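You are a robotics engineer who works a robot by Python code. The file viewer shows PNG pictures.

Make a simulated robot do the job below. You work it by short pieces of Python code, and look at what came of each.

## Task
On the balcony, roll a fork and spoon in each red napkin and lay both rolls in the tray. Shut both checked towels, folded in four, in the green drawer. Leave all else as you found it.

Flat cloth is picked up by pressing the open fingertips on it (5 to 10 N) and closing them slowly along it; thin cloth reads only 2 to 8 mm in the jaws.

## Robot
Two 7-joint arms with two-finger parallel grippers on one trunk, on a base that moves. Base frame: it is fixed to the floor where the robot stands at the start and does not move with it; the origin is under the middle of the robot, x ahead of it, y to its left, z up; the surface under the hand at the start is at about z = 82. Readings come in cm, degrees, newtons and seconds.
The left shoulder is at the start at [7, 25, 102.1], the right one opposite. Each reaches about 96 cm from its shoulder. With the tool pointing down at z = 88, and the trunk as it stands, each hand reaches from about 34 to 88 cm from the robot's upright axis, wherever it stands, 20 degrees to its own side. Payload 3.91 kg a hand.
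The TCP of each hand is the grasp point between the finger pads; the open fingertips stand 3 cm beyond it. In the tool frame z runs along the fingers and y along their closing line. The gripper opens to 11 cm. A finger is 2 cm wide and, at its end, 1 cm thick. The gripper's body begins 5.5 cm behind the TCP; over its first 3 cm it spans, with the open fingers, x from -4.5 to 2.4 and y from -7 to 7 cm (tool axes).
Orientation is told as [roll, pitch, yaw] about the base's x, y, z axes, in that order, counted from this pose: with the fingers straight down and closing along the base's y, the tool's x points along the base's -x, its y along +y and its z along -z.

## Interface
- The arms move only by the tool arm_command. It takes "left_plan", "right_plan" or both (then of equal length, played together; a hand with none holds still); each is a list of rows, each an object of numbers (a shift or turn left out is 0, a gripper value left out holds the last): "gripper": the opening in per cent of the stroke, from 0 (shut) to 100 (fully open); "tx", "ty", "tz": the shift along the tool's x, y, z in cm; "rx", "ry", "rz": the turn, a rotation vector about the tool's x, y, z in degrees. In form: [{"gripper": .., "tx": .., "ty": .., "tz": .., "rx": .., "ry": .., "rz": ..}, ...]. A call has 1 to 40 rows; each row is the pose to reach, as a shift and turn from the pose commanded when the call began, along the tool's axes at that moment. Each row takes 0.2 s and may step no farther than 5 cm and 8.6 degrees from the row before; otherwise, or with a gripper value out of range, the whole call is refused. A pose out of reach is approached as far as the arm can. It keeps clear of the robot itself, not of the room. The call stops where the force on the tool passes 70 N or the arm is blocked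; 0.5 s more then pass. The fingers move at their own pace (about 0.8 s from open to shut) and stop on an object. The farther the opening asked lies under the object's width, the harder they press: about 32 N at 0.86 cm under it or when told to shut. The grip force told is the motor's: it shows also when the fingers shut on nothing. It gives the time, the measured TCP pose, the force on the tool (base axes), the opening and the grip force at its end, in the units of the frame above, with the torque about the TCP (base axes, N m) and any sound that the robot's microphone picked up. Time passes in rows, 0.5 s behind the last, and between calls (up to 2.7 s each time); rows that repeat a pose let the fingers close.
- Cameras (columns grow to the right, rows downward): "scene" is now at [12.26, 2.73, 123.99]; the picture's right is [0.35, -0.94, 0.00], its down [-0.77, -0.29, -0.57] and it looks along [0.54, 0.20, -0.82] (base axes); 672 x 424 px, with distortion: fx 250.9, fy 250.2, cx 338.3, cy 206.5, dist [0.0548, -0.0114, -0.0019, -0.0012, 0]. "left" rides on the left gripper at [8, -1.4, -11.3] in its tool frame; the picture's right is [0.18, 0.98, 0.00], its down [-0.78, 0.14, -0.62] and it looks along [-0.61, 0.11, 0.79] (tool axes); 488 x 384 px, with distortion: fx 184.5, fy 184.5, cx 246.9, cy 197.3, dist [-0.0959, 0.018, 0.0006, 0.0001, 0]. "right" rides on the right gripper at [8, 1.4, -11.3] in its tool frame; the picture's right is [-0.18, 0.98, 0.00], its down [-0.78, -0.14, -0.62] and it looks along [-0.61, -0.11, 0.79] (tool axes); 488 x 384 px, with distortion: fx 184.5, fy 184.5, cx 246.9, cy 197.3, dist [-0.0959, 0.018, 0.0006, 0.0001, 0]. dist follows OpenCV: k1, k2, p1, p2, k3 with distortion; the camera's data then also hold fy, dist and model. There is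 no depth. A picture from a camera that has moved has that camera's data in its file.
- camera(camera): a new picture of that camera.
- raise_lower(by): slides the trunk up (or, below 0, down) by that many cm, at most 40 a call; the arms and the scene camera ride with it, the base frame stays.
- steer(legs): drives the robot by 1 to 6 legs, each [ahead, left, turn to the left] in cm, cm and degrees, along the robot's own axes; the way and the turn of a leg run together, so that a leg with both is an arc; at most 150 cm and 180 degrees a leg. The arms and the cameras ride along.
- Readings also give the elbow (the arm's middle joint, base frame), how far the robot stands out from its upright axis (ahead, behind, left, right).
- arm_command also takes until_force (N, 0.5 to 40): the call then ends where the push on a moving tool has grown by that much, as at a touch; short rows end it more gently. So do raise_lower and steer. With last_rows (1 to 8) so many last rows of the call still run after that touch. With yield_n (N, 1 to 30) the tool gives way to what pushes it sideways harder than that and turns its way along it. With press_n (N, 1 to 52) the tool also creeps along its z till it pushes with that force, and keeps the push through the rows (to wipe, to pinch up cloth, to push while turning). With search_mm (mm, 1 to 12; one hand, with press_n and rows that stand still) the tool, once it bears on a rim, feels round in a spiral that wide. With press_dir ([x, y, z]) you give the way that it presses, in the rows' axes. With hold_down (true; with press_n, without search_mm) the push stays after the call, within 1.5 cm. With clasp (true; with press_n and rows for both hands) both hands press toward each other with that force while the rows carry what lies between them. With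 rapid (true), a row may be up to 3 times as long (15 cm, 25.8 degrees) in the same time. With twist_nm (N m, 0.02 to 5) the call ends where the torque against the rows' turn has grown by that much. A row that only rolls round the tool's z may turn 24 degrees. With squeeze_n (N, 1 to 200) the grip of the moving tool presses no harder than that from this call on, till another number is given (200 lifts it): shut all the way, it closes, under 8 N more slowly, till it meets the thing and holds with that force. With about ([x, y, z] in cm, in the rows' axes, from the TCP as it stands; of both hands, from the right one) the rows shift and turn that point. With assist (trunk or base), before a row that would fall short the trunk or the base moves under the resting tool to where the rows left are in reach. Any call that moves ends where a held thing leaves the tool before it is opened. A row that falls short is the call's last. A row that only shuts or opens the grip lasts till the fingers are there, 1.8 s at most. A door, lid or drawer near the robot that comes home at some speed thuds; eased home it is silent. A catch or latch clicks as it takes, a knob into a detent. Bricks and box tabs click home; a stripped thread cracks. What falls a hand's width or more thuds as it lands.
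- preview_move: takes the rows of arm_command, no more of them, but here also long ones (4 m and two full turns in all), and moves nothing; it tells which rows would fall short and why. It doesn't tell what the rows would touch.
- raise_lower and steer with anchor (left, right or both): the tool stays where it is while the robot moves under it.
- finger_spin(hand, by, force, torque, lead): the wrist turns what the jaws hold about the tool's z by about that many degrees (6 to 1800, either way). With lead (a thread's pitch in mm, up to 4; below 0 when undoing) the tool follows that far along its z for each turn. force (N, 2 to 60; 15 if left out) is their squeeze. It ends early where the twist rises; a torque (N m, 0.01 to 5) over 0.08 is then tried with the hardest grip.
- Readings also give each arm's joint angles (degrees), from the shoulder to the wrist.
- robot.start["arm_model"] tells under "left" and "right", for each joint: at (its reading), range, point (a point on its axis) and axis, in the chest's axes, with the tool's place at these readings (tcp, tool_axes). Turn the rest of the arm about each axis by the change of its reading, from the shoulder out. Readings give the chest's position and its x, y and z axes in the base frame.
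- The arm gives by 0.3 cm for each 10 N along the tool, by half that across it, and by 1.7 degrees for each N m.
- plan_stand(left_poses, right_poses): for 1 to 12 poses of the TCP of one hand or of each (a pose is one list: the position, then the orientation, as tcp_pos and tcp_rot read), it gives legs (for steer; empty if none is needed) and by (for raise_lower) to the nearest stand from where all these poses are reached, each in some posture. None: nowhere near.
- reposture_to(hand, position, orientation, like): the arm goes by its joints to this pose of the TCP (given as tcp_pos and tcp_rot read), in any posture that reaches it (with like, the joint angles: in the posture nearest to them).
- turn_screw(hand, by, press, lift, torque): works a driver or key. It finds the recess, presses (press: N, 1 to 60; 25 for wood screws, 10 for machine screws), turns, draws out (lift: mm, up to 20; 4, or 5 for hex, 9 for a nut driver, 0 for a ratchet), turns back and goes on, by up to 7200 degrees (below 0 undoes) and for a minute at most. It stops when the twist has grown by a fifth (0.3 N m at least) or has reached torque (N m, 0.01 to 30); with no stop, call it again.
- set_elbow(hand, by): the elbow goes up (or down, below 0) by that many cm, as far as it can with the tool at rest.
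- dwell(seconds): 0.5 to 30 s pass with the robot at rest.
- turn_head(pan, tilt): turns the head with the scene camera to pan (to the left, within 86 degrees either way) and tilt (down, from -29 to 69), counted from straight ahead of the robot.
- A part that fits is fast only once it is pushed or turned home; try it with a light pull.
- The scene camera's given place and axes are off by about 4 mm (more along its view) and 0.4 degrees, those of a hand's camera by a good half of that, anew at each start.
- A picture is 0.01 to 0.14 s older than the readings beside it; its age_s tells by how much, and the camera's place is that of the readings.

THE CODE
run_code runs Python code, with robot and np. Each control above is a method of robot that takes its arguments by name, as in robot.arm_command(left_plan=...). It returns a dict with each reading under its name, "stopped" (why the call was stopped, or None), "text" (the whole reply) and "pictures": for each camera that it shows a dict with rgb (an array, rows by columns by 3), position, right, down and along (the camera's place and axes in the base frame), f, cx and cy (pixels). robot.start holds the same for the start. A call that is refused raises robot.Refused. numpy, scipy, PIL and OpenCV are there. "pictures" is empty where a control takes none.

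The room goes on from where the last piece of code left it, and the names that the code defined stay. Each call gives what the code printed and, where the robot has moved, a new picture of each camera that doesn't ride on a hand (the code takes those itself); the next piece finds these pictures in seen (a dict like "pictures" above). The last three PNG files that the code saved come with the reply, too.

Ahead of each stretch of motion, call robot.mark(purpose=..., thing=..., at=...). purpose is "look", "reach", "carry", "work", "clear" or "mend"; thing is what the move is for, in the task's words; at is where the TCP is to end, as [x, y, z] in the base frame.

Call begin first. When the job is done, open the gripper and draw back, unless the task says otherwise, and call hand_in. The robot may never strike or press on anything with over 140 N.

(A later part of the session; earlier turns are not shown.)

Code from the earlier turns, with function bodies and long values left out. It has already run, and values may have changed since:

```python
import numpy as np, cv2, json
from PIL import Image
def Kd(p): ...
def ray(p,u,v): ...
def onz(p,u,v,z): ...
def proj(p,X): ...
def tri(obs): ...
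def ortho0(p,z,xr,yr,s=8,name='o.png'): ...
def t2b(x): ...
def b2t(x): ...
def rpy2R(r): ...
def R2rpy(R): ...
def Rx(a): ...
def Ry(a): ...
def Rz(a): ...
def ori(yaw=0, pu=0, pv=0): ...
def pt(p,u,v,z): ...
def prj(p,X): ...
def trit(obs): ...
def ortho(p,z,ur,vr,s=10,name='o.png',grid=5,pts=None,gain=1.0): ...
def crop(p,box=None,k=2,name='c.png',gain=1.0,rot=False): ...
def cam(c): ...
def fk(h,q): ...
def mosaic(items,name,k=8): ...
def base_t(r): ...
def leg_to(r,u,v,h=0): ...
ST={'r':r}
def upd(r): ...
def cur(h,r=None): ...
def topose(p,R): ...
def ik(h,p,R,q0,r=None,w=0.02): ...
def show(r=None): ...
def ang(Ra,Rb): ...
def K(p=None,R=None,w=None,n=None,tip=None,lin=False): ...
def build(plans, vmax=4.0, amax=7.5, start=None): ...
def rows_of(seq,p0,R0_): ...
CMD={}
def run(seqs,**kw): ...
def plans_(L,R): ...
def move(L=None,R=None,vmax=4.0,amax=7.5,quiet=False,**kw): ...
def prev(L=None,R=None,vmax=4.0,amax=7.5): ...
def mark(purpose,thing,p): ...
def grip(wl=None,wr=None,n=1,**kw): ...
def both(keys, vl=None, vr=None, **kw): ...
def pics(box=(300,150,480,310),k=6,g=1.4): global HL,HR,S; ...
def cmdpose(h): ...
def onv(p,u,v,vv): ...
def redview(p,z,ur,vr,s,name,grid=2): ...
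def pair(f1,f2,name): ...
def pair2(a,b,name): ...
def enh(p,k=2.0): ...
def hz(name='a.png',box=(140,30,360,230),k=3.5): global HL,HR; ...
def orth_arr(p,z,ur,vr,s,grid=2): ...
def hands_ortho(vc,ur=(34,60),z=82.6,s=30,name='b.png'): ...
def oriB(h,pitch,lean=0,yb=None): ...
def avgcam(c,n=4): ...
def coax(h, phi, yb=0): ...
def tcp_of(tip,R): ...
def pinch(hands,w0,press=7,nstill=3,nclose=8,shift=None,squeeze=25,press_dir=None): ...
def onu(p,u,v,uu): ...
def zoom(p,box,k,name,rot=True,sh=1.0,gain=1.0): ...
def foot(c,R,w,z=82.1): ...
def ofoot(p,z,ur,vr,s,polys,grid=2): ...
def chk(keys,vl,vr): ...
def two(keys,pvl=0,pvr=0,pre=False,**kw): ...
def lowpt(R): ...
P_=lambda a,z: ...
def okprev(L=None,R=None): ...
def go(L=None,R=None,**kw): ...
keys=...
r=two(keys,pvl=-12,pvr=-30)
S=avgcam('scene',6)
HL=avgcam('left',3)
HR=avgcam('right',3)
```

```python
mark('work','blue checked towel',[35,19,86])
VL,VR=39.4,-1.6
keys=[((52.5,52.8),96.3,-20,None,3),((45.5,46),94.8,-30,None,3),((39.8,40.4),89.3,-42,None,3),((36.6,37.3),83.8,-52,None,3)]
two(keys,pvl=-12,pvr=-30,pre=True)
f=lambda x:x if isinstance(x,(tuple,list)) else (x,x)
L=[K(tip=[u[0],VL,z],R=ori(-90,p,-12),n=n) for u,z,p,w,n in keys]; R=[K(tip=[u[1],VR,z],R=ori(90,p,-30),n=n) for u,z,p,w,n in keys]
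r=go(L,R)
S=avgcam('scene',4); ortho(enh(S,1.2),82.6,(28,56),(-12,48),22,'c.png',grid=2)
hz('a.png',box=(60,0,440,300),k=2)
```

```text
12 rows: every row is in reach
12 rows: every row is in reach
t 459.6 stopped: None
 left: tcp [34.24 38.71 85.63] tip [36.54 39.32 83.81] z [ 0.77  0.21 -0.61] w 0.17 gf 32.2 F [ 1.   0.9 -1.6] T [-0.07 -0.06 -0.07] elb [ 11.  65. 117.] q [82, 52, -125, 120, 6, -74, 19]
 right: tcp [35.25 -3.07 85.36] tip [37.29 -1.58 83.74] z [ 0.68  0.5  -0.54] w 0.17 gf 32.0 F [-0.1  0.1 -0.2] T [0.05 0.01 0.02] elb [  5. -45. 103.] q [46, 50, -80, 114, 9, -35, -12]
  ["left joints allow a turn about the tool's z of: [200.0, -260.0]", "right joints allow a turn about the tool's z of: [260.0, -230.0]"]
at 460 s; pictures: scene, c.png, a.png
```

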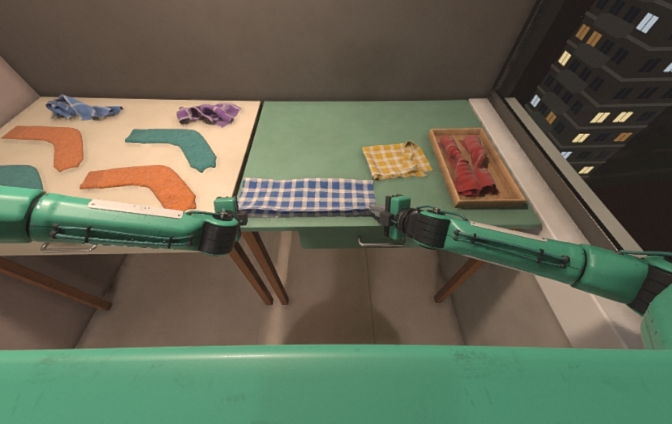

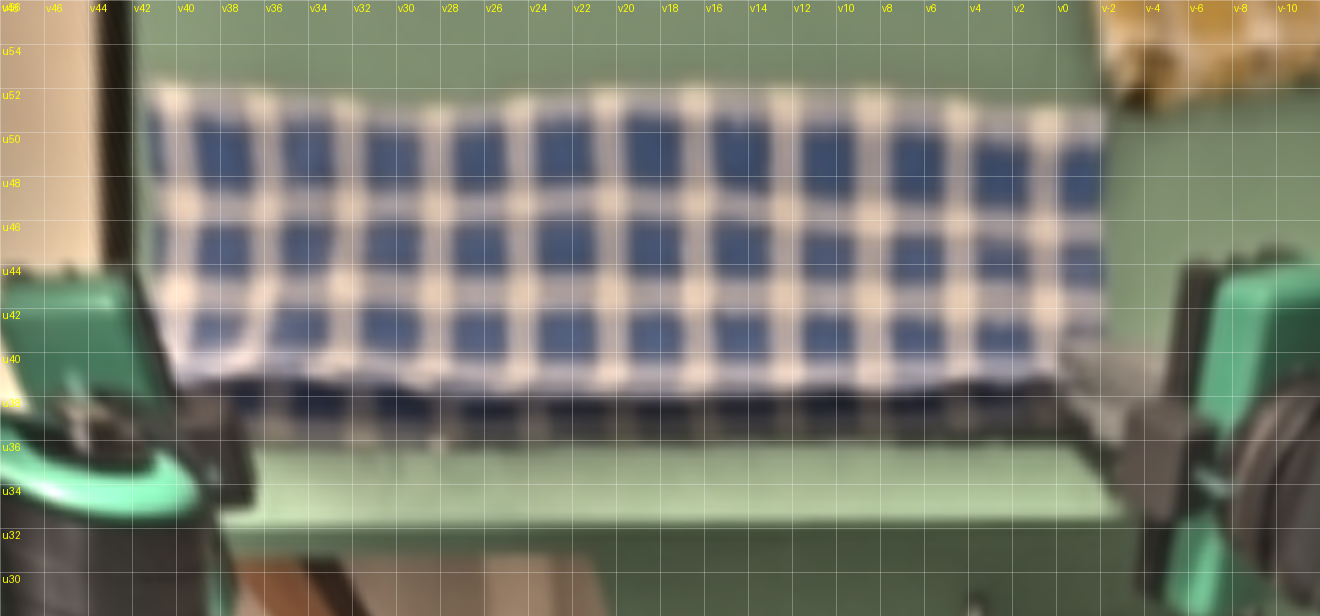

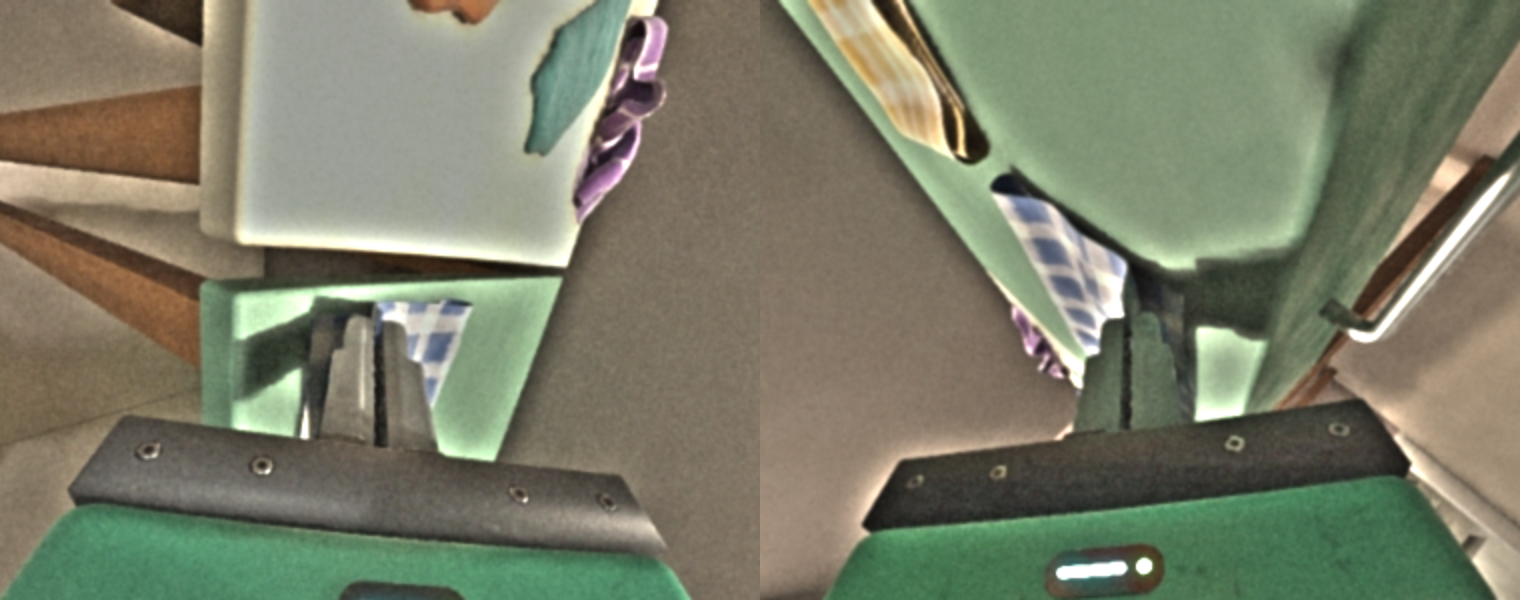

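```python
mark('clear','blue checked towel',[28,19,88])
HRa=avgcam('right',3)
keys=[(-0.3,83.7,-52,1.7,2),(-0.5,83.7,-52,1.8,1),(-3.8,84.6,-52,2.2,2),(-8,86.5,-50,3.2,2)]
L=[K(tip=[36.6+u,VL,z],R=ori(-90,p,-12),w=w,n=n) for u,z,p,w,n in keys]; R=[K(tip=[37.3+u,VR,z],R=ori(90,p,-30),w=w,n=n) for u,z,p,w,n in keys]
r=go(L,R,squeeze_n=200)
S=avgcam('scene',6); ortho(enh(S,1.2),82.6,(28,56),(-12,48),22,'c.png',grid=2)
HR=avgcam('right',3); pair2(np.array(zoom(HRa,(250,0,488,230),3,None or 'x.png')),np.array(zoom(HR,(200,0,438,230),3,'x.png')),'a.png')
zoom(S,(285,205,475,265),7,'b.png',rot=False,gain=1.3)
```

```text
7 rows: every row is in reach
t 462.2 stopped: None
 left: tcp [26.45 38.79 88.29] tip [28.71 39.43 86.42] z [ 0.75  0.21 -0.62] w 3.18 gf 0.1 F [ 1.2  1.1 -1.4] T [-0.05 -0.07 -0.05] elb [  8.  67. 117.] q [81, 58, -126, 134, 3, -83, 18]
 right: tcp [27.37 -3.03 88.13] tip [29.37 -1.52 86.47] z [ 0.67  0.5  -0.55] w 3.18 gf 0.1 F [ 0.1 -0.2 -0.3] T [ 0.06 -0.02  0.02] elb [  2. -47. 104.] q [41, 55, -79, 128, 4, -43, -9]
  ["left joints allow a turn about the tool's z of: [200.0, -270.0]", "right joints allow a turn about the tool's z of: [270.0, -220.0]"]
at 462 s; pictures: scene, x.png, a.png, b.png
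```

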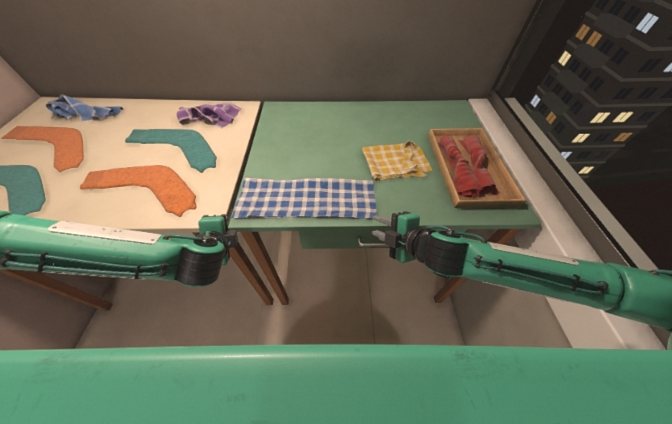

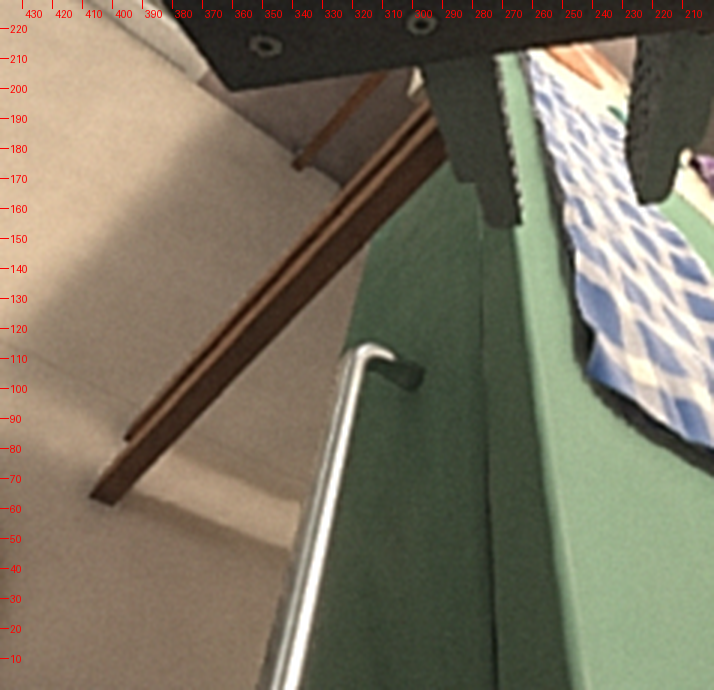

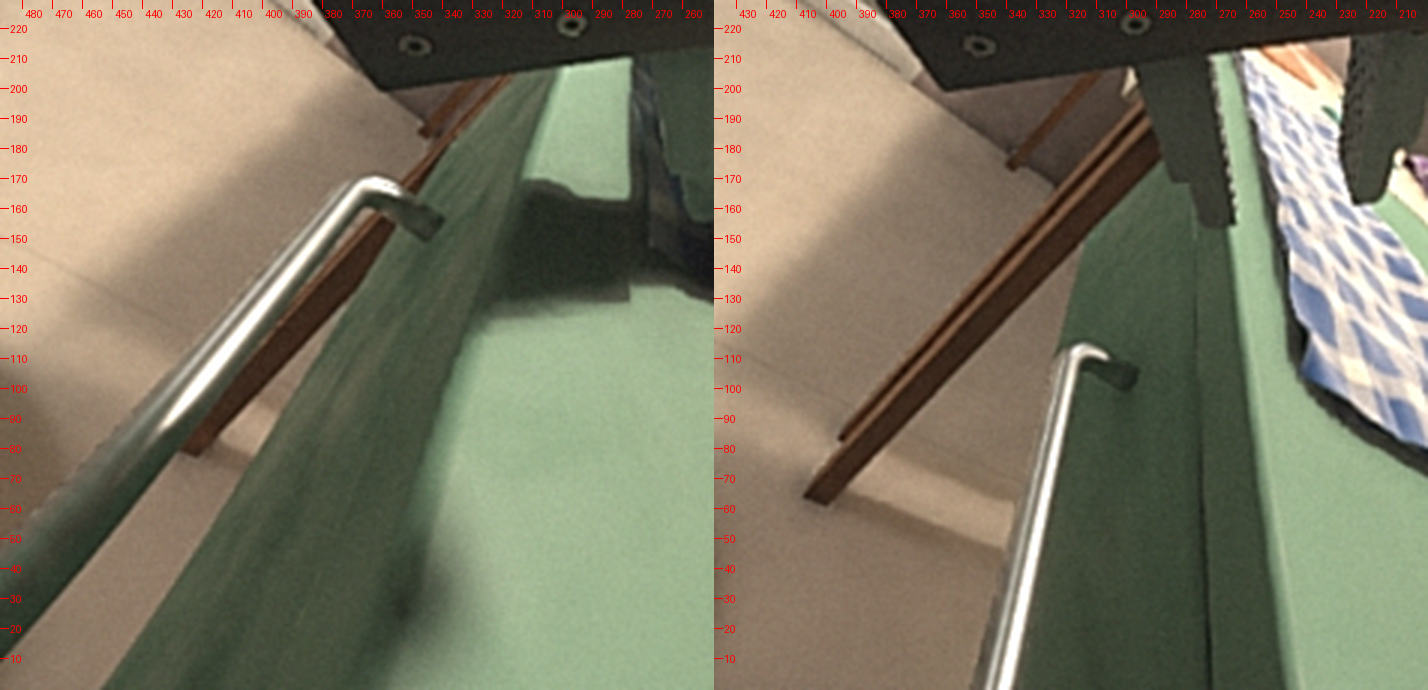

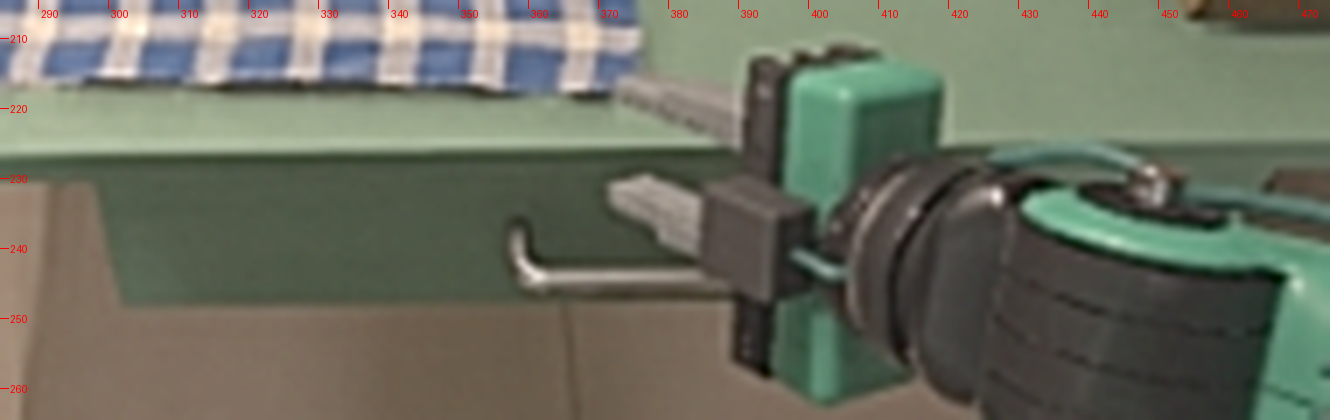

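```python
print('bend',*trit([(HRa,367,165),(HR,316,111)]),'root',*trit([(HRa,346,153),(HR,300,103)]))
# bar as the meeting line of the two viewing planes
def plane(p,a,b):
    o,r1=ray(p,*a); _,r2=ray(p,*b); n=np.cross(b2t(r1),b2t(r2)); n/=np.linalg.norm(n); return n,n@b2t(o)
n1,d1=plane(HRa,(385,148),(470,50)); n2,d2=plane(HR,(321,100),(343,5))
for v in(1,-4,-9): print(v,np.linalg.solve([n1[[0,2]],n2[[0,2]]],[d1-n1[1]*v,d2-n2[1]*v]).round(2))
print('scene',onu(S,360+2,244.5+2.5,30.3),onu(S,403+2,244+2.5,30.3),'front',onu(S,298+2,230+2.5,33),onu(S,301.5+2,248+2.5,33),onu(S,453+2,247+2.5,33))
print('gap line',onu(HR,276,100,33.2),'bottom',onu(HR,322,125,33.2))
ortho(enh(S,1.2),82.6,(28,72),(-28,48),18,'c.png',grid=2);
```

```text
bend [30.3   1.22 74.37] [0.12, 0.12] root [32.66  1.34 74.43] [0.06, 0.06]
1 [30.02 74.48]
-4 [30.01 74.49]
-9 [29.99 74.49]
scene [30.3  1.9 73.5] [ 30.3 -11.7  73.8] front [33.  21.3 78. ] [33.  21.4 66.2] [ 33.  -30.6  66.8]
gap line [33.2 -1.4 78.3] bottom [33.2 13.5 65.1]
at 462 s; pictures: c.png
```

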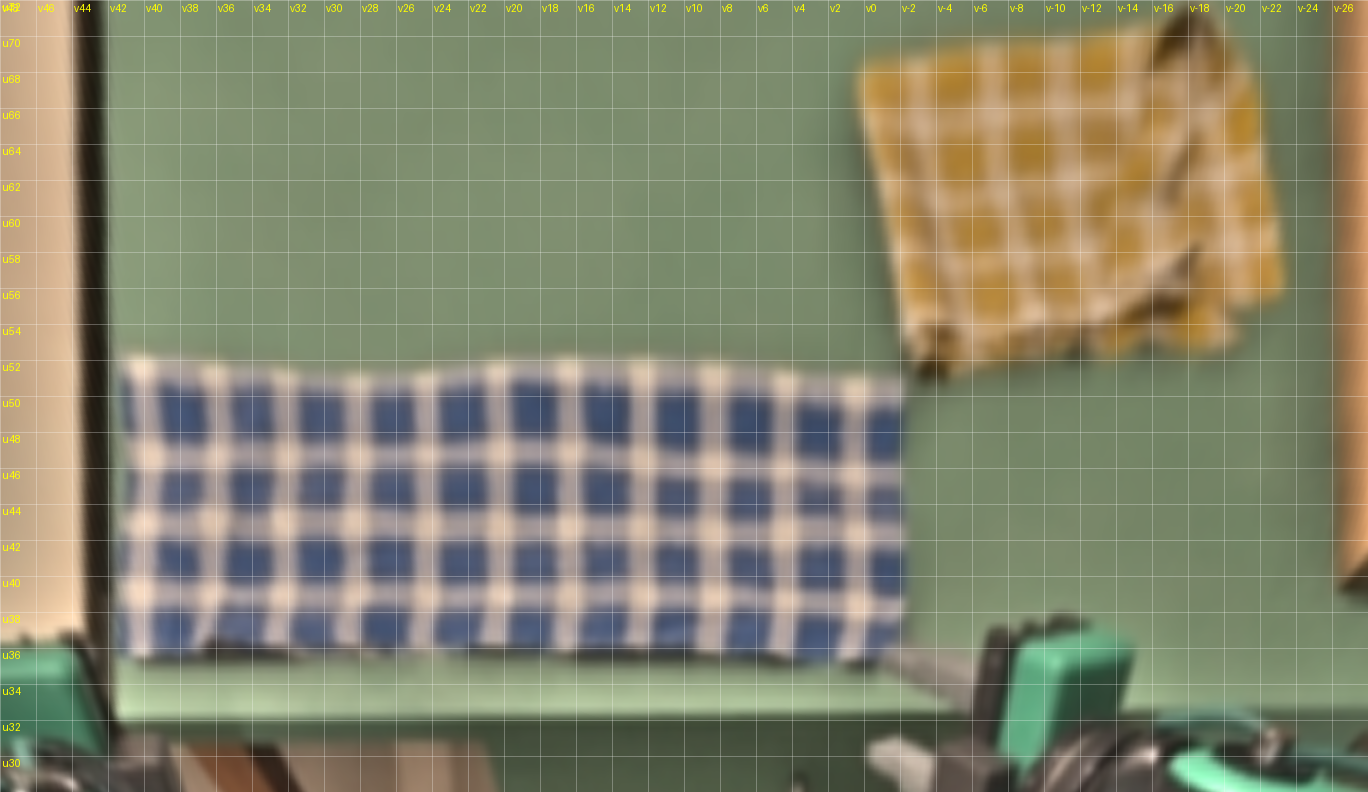

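```python
mark('reach','green drawer',[28.7,-5,75])
Rh=ori(90,-70); th=np.array([31.5,-5,73.95])
R=[K(tip=[26,-3.5,81],R=ori(90,-60,-16),w=2.8,n=3),K(tip=[26.3,-5,75.6],R=Rh,n=4),K(tip=[28.3,-5,74.8],R=Rh,n=2)]
L=[K(tip=[33,38,92],R=ori(-108,-34,-8),w=4,n=3),K(tip=[41,34,98],R=ori(-135,-12,0),w=5,n=4),K(tip=[44,32,99],R=ori(-148,-4,0),n=2)]
q=np.array(ST['r']['right_joint angles'])
for k in R+[K(tip=th-[d,0,0],R=Rh) for d in(0,10,20,26,32)]:
    q,e,el=ik('right',tcp_of(k['tip'],k['R']),k['R'],q); print(np.round(k['tip']),q.round(),e,el)
okprev(L,R)
```

```text
[26. -4. 81.] [ 27.  50. -80. 127. -26. -59.  -0.] 0.0 [ -1.8 -44.8  98. ]
[26. -5. 76.] [ 20.  40. -81. 114. -46. -74.   7.] 0.0 [ -3.4 -39.8  92.3]
[28. -5. 75.] [ 21.  39. -81. 111. -45. -72.   7.] 0.0 [ -2.5 -39.3  92.2]
[32. -5. 74.] [ 23.  38. -80. 107. -43. -69.   8.] 0.0 [ -1.  -38.4  92.2]
[22. -5. 74.] [ 15.  40. -84. 115. -52. -77.   9.] 0.0 [ -5.9 -40.   91.7]
[12. -5. 74.] [  7.  42. -90. 119. -64. -84.  11.] 0.0 [-10.7 -40.7  91.3]
[ 6. -5. 74.] [  2.  42. -93. 120. -70. -88.  12.] 0.0 [-13.6 -40.8  91.1]
[-0. -5. 74.] [ -4.  42. -97. 119. -77. -92.  14.] 0.0 [-16.6 -40.5  91. ]
12 rows: every row is in reach
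at 462 s; pictures: scene
```

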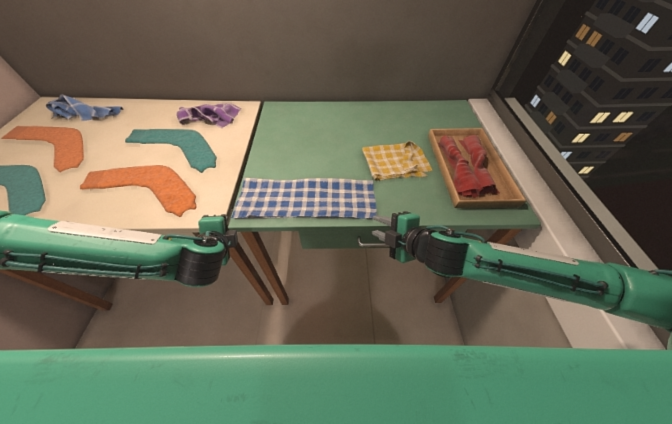

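```python
r=move(L,R)
HR=avgcam('right',3); im=zoom(HR,(150,20,360,230),4.5,'a.png',gain=1.4)
print(prj(HR,[[30,-5,74.5],[30,-9,74.5],[30,0,74.5]]).round(1))
```

```text
t 465.2 stopped: None
 left: tcp [ 43.86  32.1  101.97] tip [44.05 32.1  98.98] z [ 0.07 -0.   -1.  ] w 5.08 gf 0.0 F [-0.2  0.4 -0.3] T [-0.06 -0.03 -0.01] elb [ 17.  58. 131.] q [107, 38, -116, 92, 100, -72, -98]
 right: tcp [25.39 -4.92 75.79] tip [28.21 -4.92 74.75] z [ 0.94  0.   -0.35] w 2.9 gf 0.0 F [-0.2 -0.1 -0.4] T [ 0.02 -0.05  0.02] elb [ -4. -39.  92.] q [18, 39, -77, 112, -46, -70, 6]
  ["left joints allow a turn about the tool's z of: [70.0, -280.0]", "right joints allow a turn about the tool's z of: [240.0, -220.0]"]
[[242.9 161.6]
 [233.6 119.6]
 [251.6 201.2]]
at 465 s; pictures: scene, a.png
```

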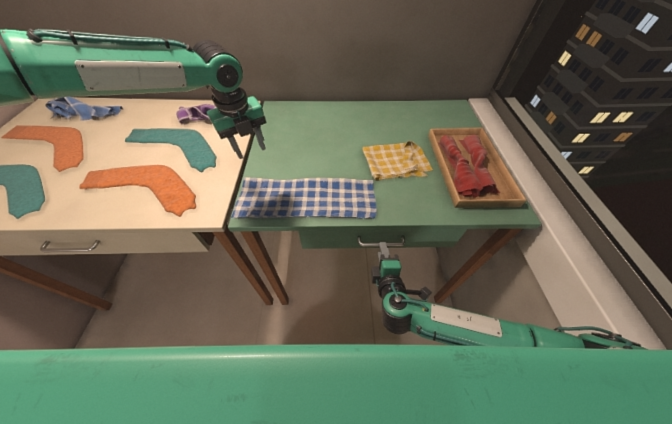

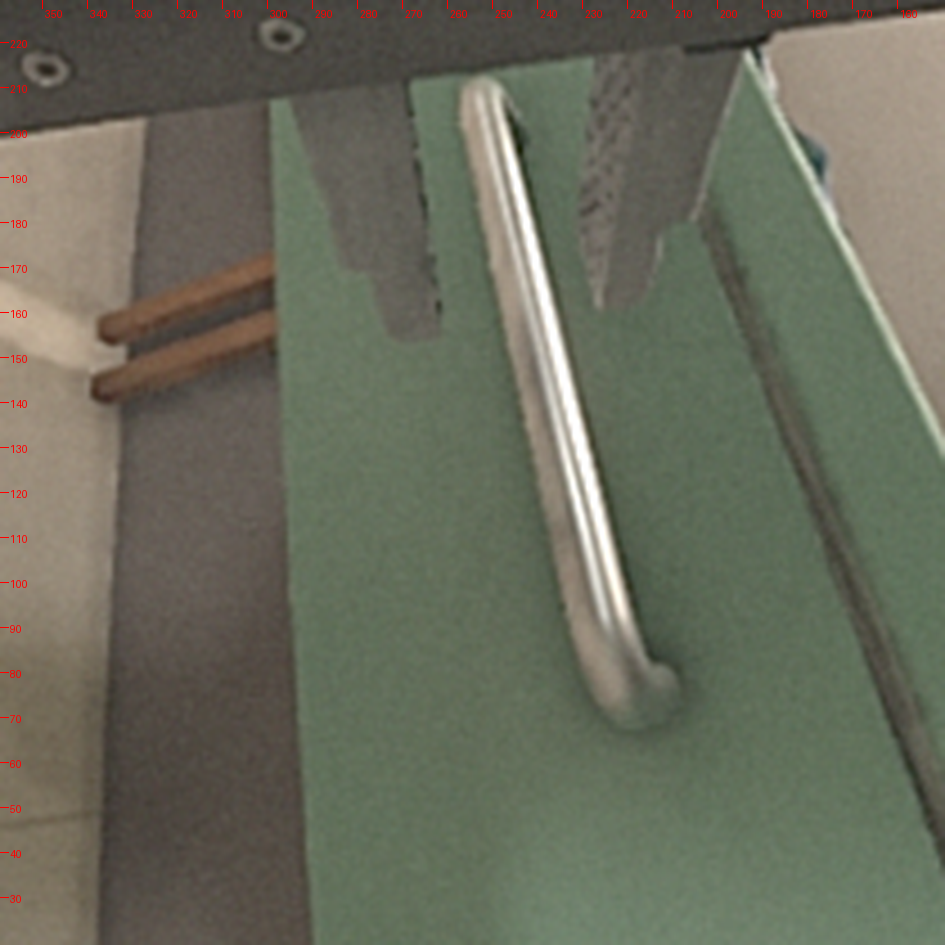

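```python
r=move(R=[K(tip=th,R=Rh,w=2.6,n=3),K(w=0,n=3),K(n=1)],squeeze_n=200)
mark('work','green drawer',[-2,-5,75])
p,R_=cmdpose('right'); t0=p+3*R_[:,2]
r=move(R=[K(tip=t0-[1.0,0,0],R=R_,n=3),K(tip=t0-[10,0,0],n=5),K(tip=t0-[22,0,0],n=7)],yield_n=8); CMD.clear()
S=avgcam('scene',2); zoom(S,(250,170,520,350),4.5,'c.png',rot=False,gain=1.3)
```

```text
t 467.4 stopped: None
 left: tcp [ 43.87  32.15 101.95] tip [44.07 32.14 98.96] z [ 0.07 -0.   -1.  ] w 5.08 gf 0.0 F [ 0.   0.3 -0.2] T [-0.04 -0.    0.  ] elb [ 17.  58. 131.] q [107, 38, -116, 92, 100, -72, -98]
 right: tcp [28.68 -5.02 74.98] tip [31.5  -5.04 73.97] z [ 0.94 -0.01 -0.34] w 1.08 gf 28.9 F [ 0.4  2.8 -0.4] T [-0.26 -0.1   0.01] elb [ -2. -38.  92.] q [21, 38, -77, 108, -45, -68, 6]
  ["right joints allow a turn about the tool's z of: [240.0, -220.0]"]
t 470.9 stopped: None
 left: tcp [ 43.89  32.11 101.95] tip [44.08 32.11 98.96] z [ 0.07 -0.   -1.  ] w 5.08 gf 0.0 F [-0.1  0.6 -0.2] T [-0.06 -0.02 -0.01] elb [ 17.  58. 131.] q [107, 38, -116, 92, 100, -72, -98]
 right: tcp [ 7.28 -5.24 75.06] tip [10.11 -5.25 74.08] z [ 0.94 -0.   -0.33] w 1.08 gf 29.4 F [11.4 -1.4  0.6] T [-0.26 -0.14  0.17] elb [-14. -41.  91.] q [0, 42, -84, 120, -68, -82, 9]
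  ["right joints allow a turn about the tool's z of: [170.0, -200.0]"]
at 471 s; pictures: scene, c.png
```

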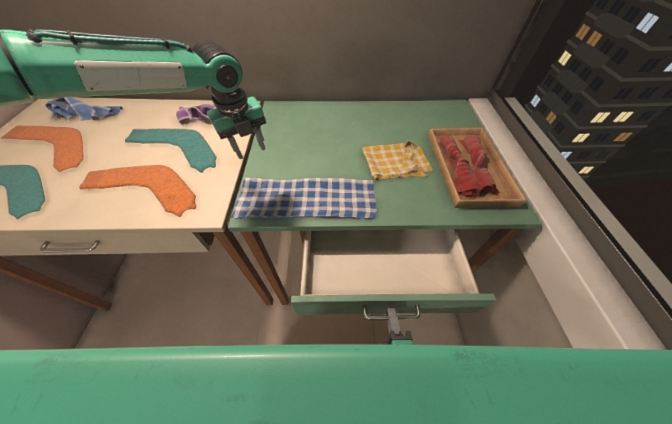

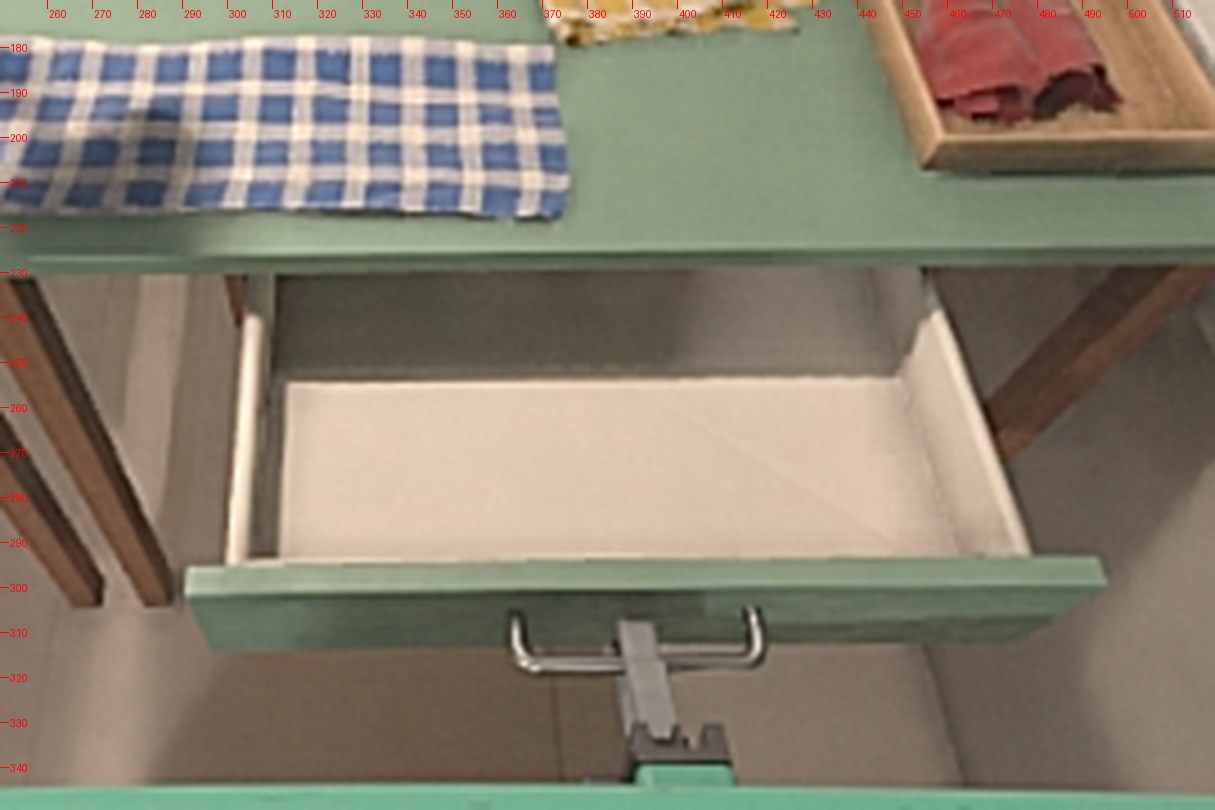

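```python
p,R_=cmdpose('right'); t0=p+3*R_[:,2]; print(t0)
Rk=[K(tip=t0-[12.5,0,0],R=R_,n=8,lin=True)]
if okprev(R=Rk): r=move(R=Rk,until_force=9,yield_n=8); CMD.clear()
S=avgcam('scene',2); zoom(S,(250,170,540,360),4.2,'c.png',rot=False,gain=1.3)
```

```text
[ 9.78959532 -5.22479252 74.12134686]
8 rows: every row is in reach
t 475.0 stopped: stopped in row 6 (right hand): the force on the tool changed by as much as was asked; the commanded pose now lies on the row's line, as far along as the tool got
 left: tcp [ 43.72  32.15 102.06] tip [43.92 32.15 99.07] z [ 0.07 -0.   -1.  ] w 5.08 gf 0.1 F [ 0.   0.3 -0.3] T [-0.02 -0.02  0.01] elb [ 17.  58. 131.] q [107, 38, -116, 92, 100, -72, -98]
 right: tcp [-0.92 -5.33 75.09] tip [ 1.91 -5.35 74.1 ] z [ 0.94 -0.   -0.33] w 1.08 gf 29.3 F [ 1.7  0.1 -0.4] T [-0.01 -0.13  0.08] elb [-19. -41.  92.] q [-8, 42, -88, 120, -78, -86, 11]
  ["right joints allow a turn about the tool's z of: [160.0, -190.0]", "stopped in row 6 (right hand): the force on the tool changed by as much as was asked; the commanded pose now lies on the row's line, as far along as the tool got"]
at 475 s; pictures: scene, c.png
```

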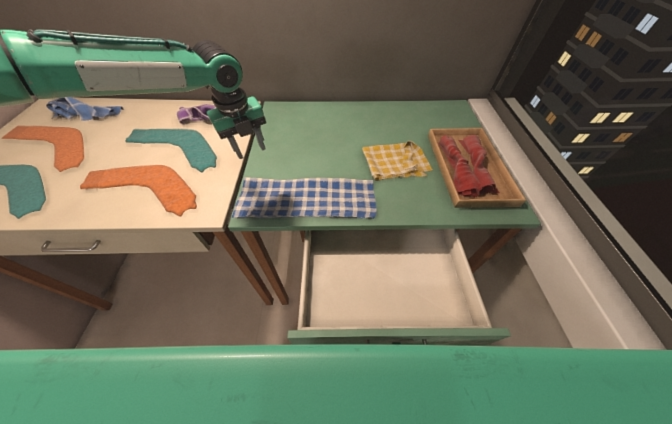

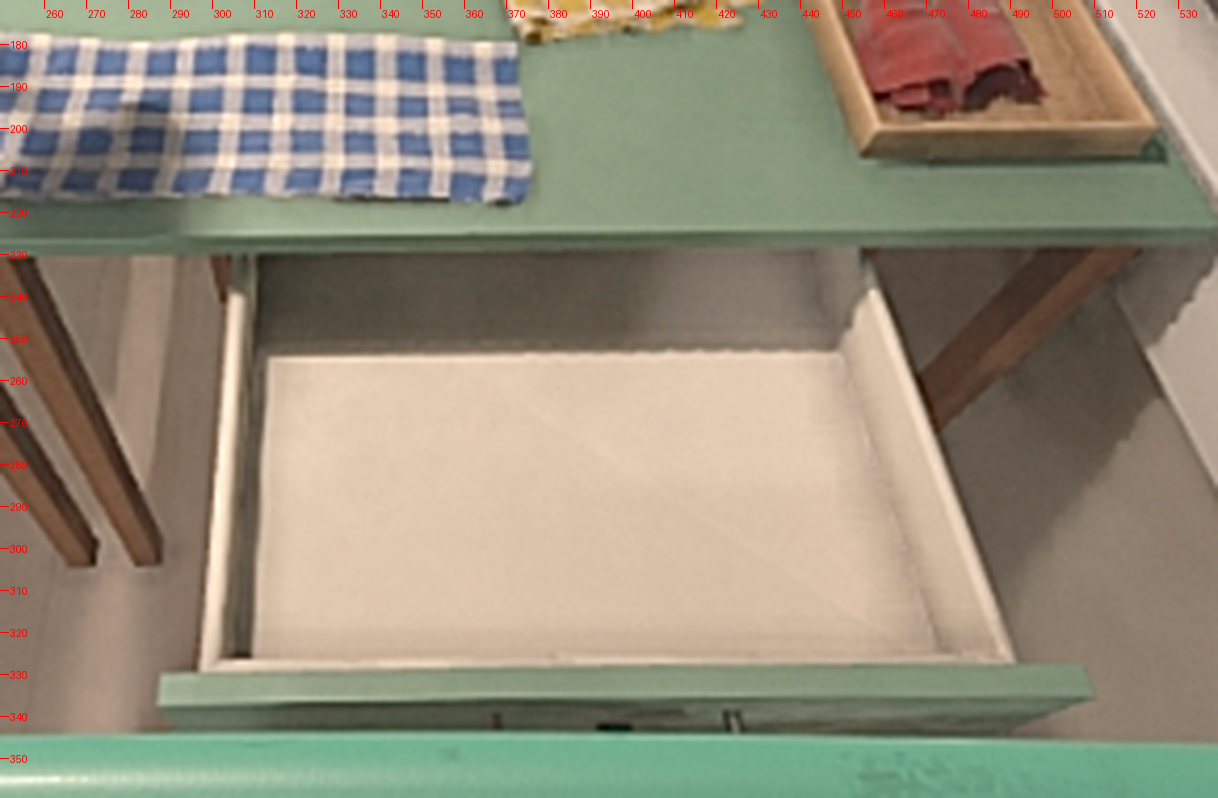

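```python
S=avgcam('scene',6); zoom(enh(S,1.6),(280,220,520,345),6,'c.png',rot=False)
cx,cy=2.0,2.5
print('panel top', [onu(S,x+cx,y+cy,u).tolist() for x,y,u in((287.5,337,3.2),(509,335.5,3.2),(288,330.5,5.0))])
for z in (76,77,78): print(z,'L in',pt(S,301.5+cx,325+cy,z).round(1),pt(S,307+cx,245+cy,z).round(1),'R in',pt(S,485+cx,325+cy,z).round(1),pt(S,456+cx,245+cy,z).round(1))
for z in (67,68,69): print(z,'R floor',pt(S,470+cx,322+cy,z).round(1),pt(S,450+cx,262+cy,z).round(1),'L floor',pt(S,305.5+cx,322+cy,z).round(1))
```

```text
panel top [[3.2, 20.8, 79.0], [3.2, -28.5, 81.7], [5.0, 21.2, 76.8]]
76 L in [ 6.3 18.1 76. ] [28.7 18.4 76. ] R in [  6.5 -27.2  76. ] [ 28.6 -26.9  76. ]
77 L in [ 6.1 18.  77. ] [28.1 18.2 77. ] R in [  6.3 -26.7  77. ] [ 28.1 -26.4  77. ]
78 L in [ 5.9 17.9 78. ] [27.6 18.1 78. ] R in [  6.  -26.1  78. ] [ 27.5 -25.8  78. ]
67 R floor [  9.2 -28.2  67. ] [ 27.2 -27.9  67. ] L floor [ 9.1 18.2 67. ]
68 R floor [  8.9 -27.7  68. ] [ 26.8 -27.4  68. ] L floor [ 8.8 18.1 68. ]
69 R floor [  8.7 -27.2  69. ] [ 26.3 -26.9  69. ] L floor [ 8.6 18.  69. ]
at 475 s; pictures: c.png
```

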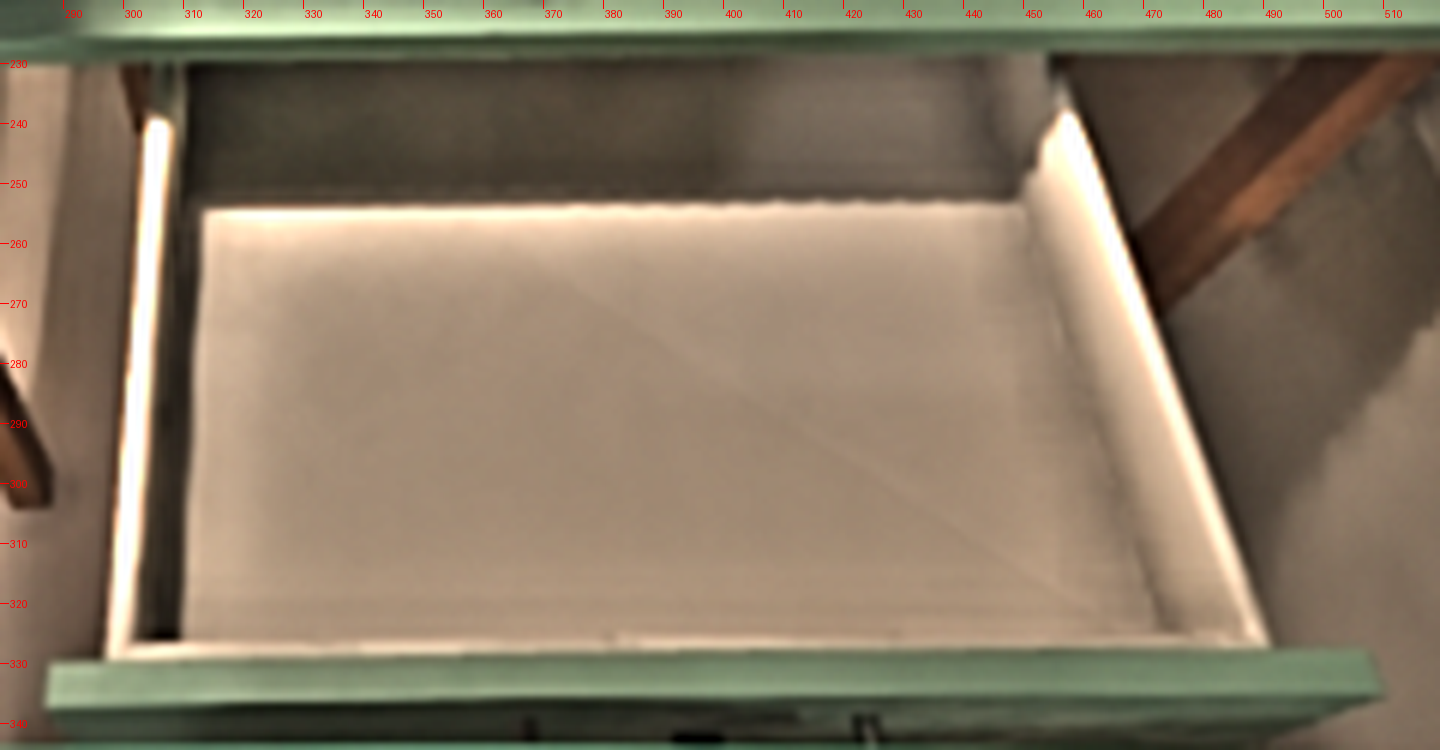

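```python
p,R_=cur('right'); t0=p+3*R_[:,2]
Ry_=Rz(10.7)@ori(0,-14,5)
Rk=[K(tip=t0,R=R_,w=2.8,n=2),K(tip=t0+[-3.9,0,1.2],n=2),K(tip=[-2,-7,82.5],R=ori(84,-58),n=3),K(tip=[12,-8,88.5],R=ori(65,-36),n=4),K(tip=[36,-6,90.5],R=ori(35,-20),w=3.3,n=6),K(tip=[55.5,-4,88.5],R=Rz(14)@ori(0,-15,3),n=6),K(tip=[58.2,-3.3,85],R=Ry_,n=2)]
okprev(R=Rk)
q=np.array(ST['r']['right_joint angles'])
for k in Rk:
    R=k['R'] if k['R'] is not None else R_
    q,e,el=ik('right',tcp_of(k['tip'],R),R,q); print(np.round(k['tip']),q.round(),e,el)
```

```text
27 rows: right hand would fall short: row 8, 9, 10, 11, 12, 13, 14, 15, 16, 17, 18, 19, 20, 21, 22, 23, 24, 25, 26 (row 8: joint 4 at its end (1 is at the shoulder); short by 0.8 cm and 2.0 degrees; another posture of the arm reaches the last pose; with assist the robot looks for a place from which the rows are in reach)
[ 2. -5. 74.] [ -8.  42. -88. 120. -78. -86.  11.] 0.0 [-18.8 -40.9  91.4]
[-2. -5. 75.] [-12.  42. -90. 120. -82. -89.  11.] 0.0 [-20.8 -41.1  91.9]
[-2. -7. 82.] [-13.  48. -90. 140. -70. -90.   4.] 0.0 [-20.7 -44.1  94.7]
[12. -8. 88.] [  29.   43.  -78.  144.    2. -103.   16.] 5.35 [  0.7 -41.6  95.8]
[36. -6. 90.] [  42.   31.  -48.  114.   38. -103.   20.] 0.0 [ 10.  -34.9  97.1]
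[56. -4. 88.] [ 57.  13. -46.  67.  37. -91.  20.] 0.0 [ 19.  -23.5 101.9]
[58. -3. 85.] [ 59.   8. -48.  54.  34. -86.  20.] 0.0 [ 20.2 -20.1 102.8]
at 475 s; pictures: scene
```

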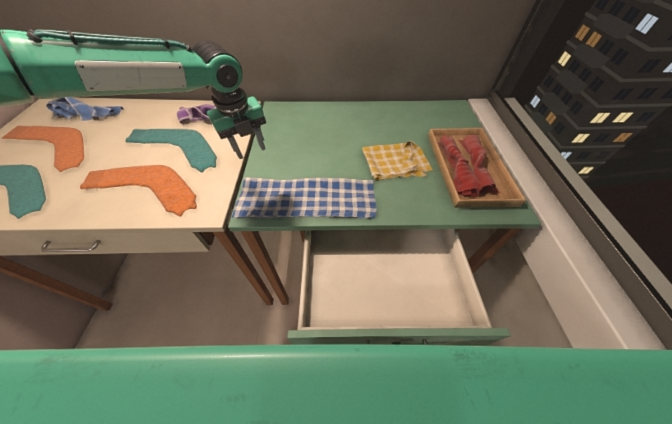

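```python
Rk=[K(tip=t0,R=R_,w=2.8,n=2),K(tip=t0+[-3.9,0,1.2],n=2),K(tip=[-1.8,-5,82.3],R=ori(90,-64),n=3),K(tip=[12,-3.5,84.5],R=ori(82,-59),n=4),K(tip=[31,-3,88.5],R=ori(55,-42),w=3.3,n=5),K(tip=[47,-3.3,90],R=ori(26,-22),n=5),K(tip=[56,-3.7,88],R=Rz(14)@ori(0,-15,3),n=3),K(tip=[58.2,-3.3,85],R=Ry_,n=2)]
mark('reach','yellow checked towel',[57.7,-3.2,85])
r=go(R=Rk)
HR=avgcam('right',4)
Image.fromarray(ofoot(enh(HR,1.2),82.8,(48,70),(-18,6),36,foot([58.3,-3.3],Ry_,3.3))).save('b.png')
zoom(HR,(120,30,370,230),4.5,'a.png')
```

```text
26 rows: every row is in reach
t 481.0 stopped: None
 left: tcp [ 43.86  32.18 102.01] tip [44.06 32.17 99.02] z [ 0.07 -0.   -1.  ] w 5.08 gf 0.1 F [-0.   0.2 -0.3] T [-0.03 -0.02 -0.01] elb [ 17.  58. 131.] q [107, 38, -116, 92, 100, -72, -98]
 right: tcp [57.38 -3.11 87.97] tip [58.13 -3.23 85.07] z [ 0.25 -0.04 -0.97] w 3.39 gf 0.1 F [ 0.3 -0.  -0.2] T [0.01 0.03 0.  ] elb [ 18. -14.  99.] q [52, 0, -24, 57, 12, -92, 10]
  ["right joints allow a turn about the tool's z of: [170.0, -200.0]"]
at 481 s; pictures: scene, b.png, a.png
```

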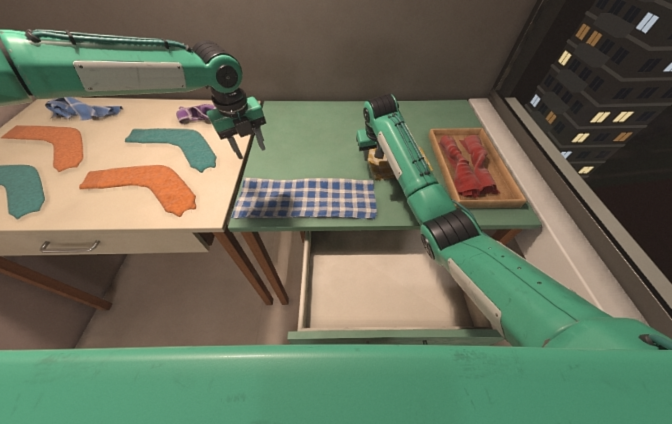

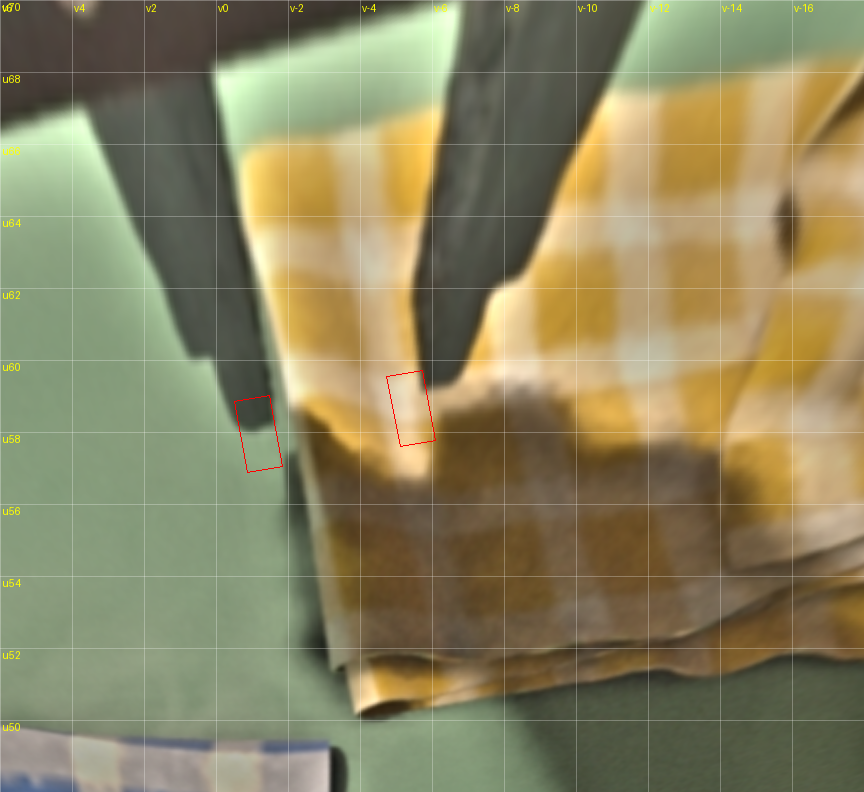

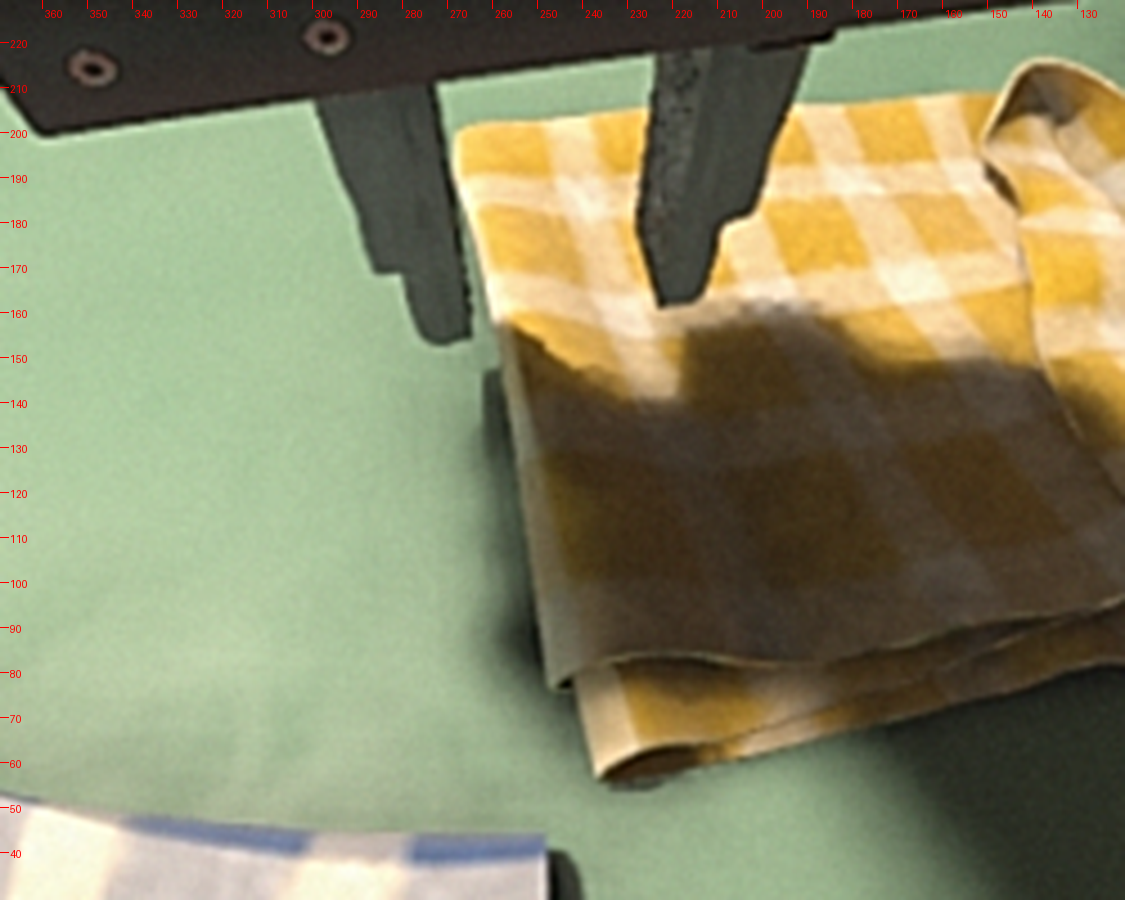

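```python
r=move(R=[K(tip=[58.5,-3.55,82.55],R=Ry_,w=3.8,n=3)],quiet=True)
r=pinch(['right'],3.8,press=6,nclose=9,shift=[0.2,-1.1,0]); CMD.clear()
HR=avgcam('right',2); zoom(HR,(140,30,350,230),4.5,'a.png')
```

```text
t 485.8 stopped: None
 left: tcp [ 43.82  32.21 102.02] tip [44.02 32.2  99.03] z [ 0.07 -0.   -1.  ] w 5.08 gf 0.0 F [ 0.1  0.4 -0.2] T [-0.05  0.   -0.01] elb [ 17.  58. 131.] q [107, 38, -116, 92, 100, -72, -98]
 right: tcp [58.19 -4.52 85.06] tip [58.97 -4.65 82.17] z [ 0.26 -0.04 -0.96] w 0.35 gf 32.1 F [0.2 0.7 6.6] T [-0.06 -0.02 -0.01] elb [ 18. -15.  99.] q [51, 0, -24, 53, 12, -87, 8]
  ["right joints allow a turn about the tool's z of: [180.0, -200.0]"]
at 486 s; pictures: scene, a.png
```

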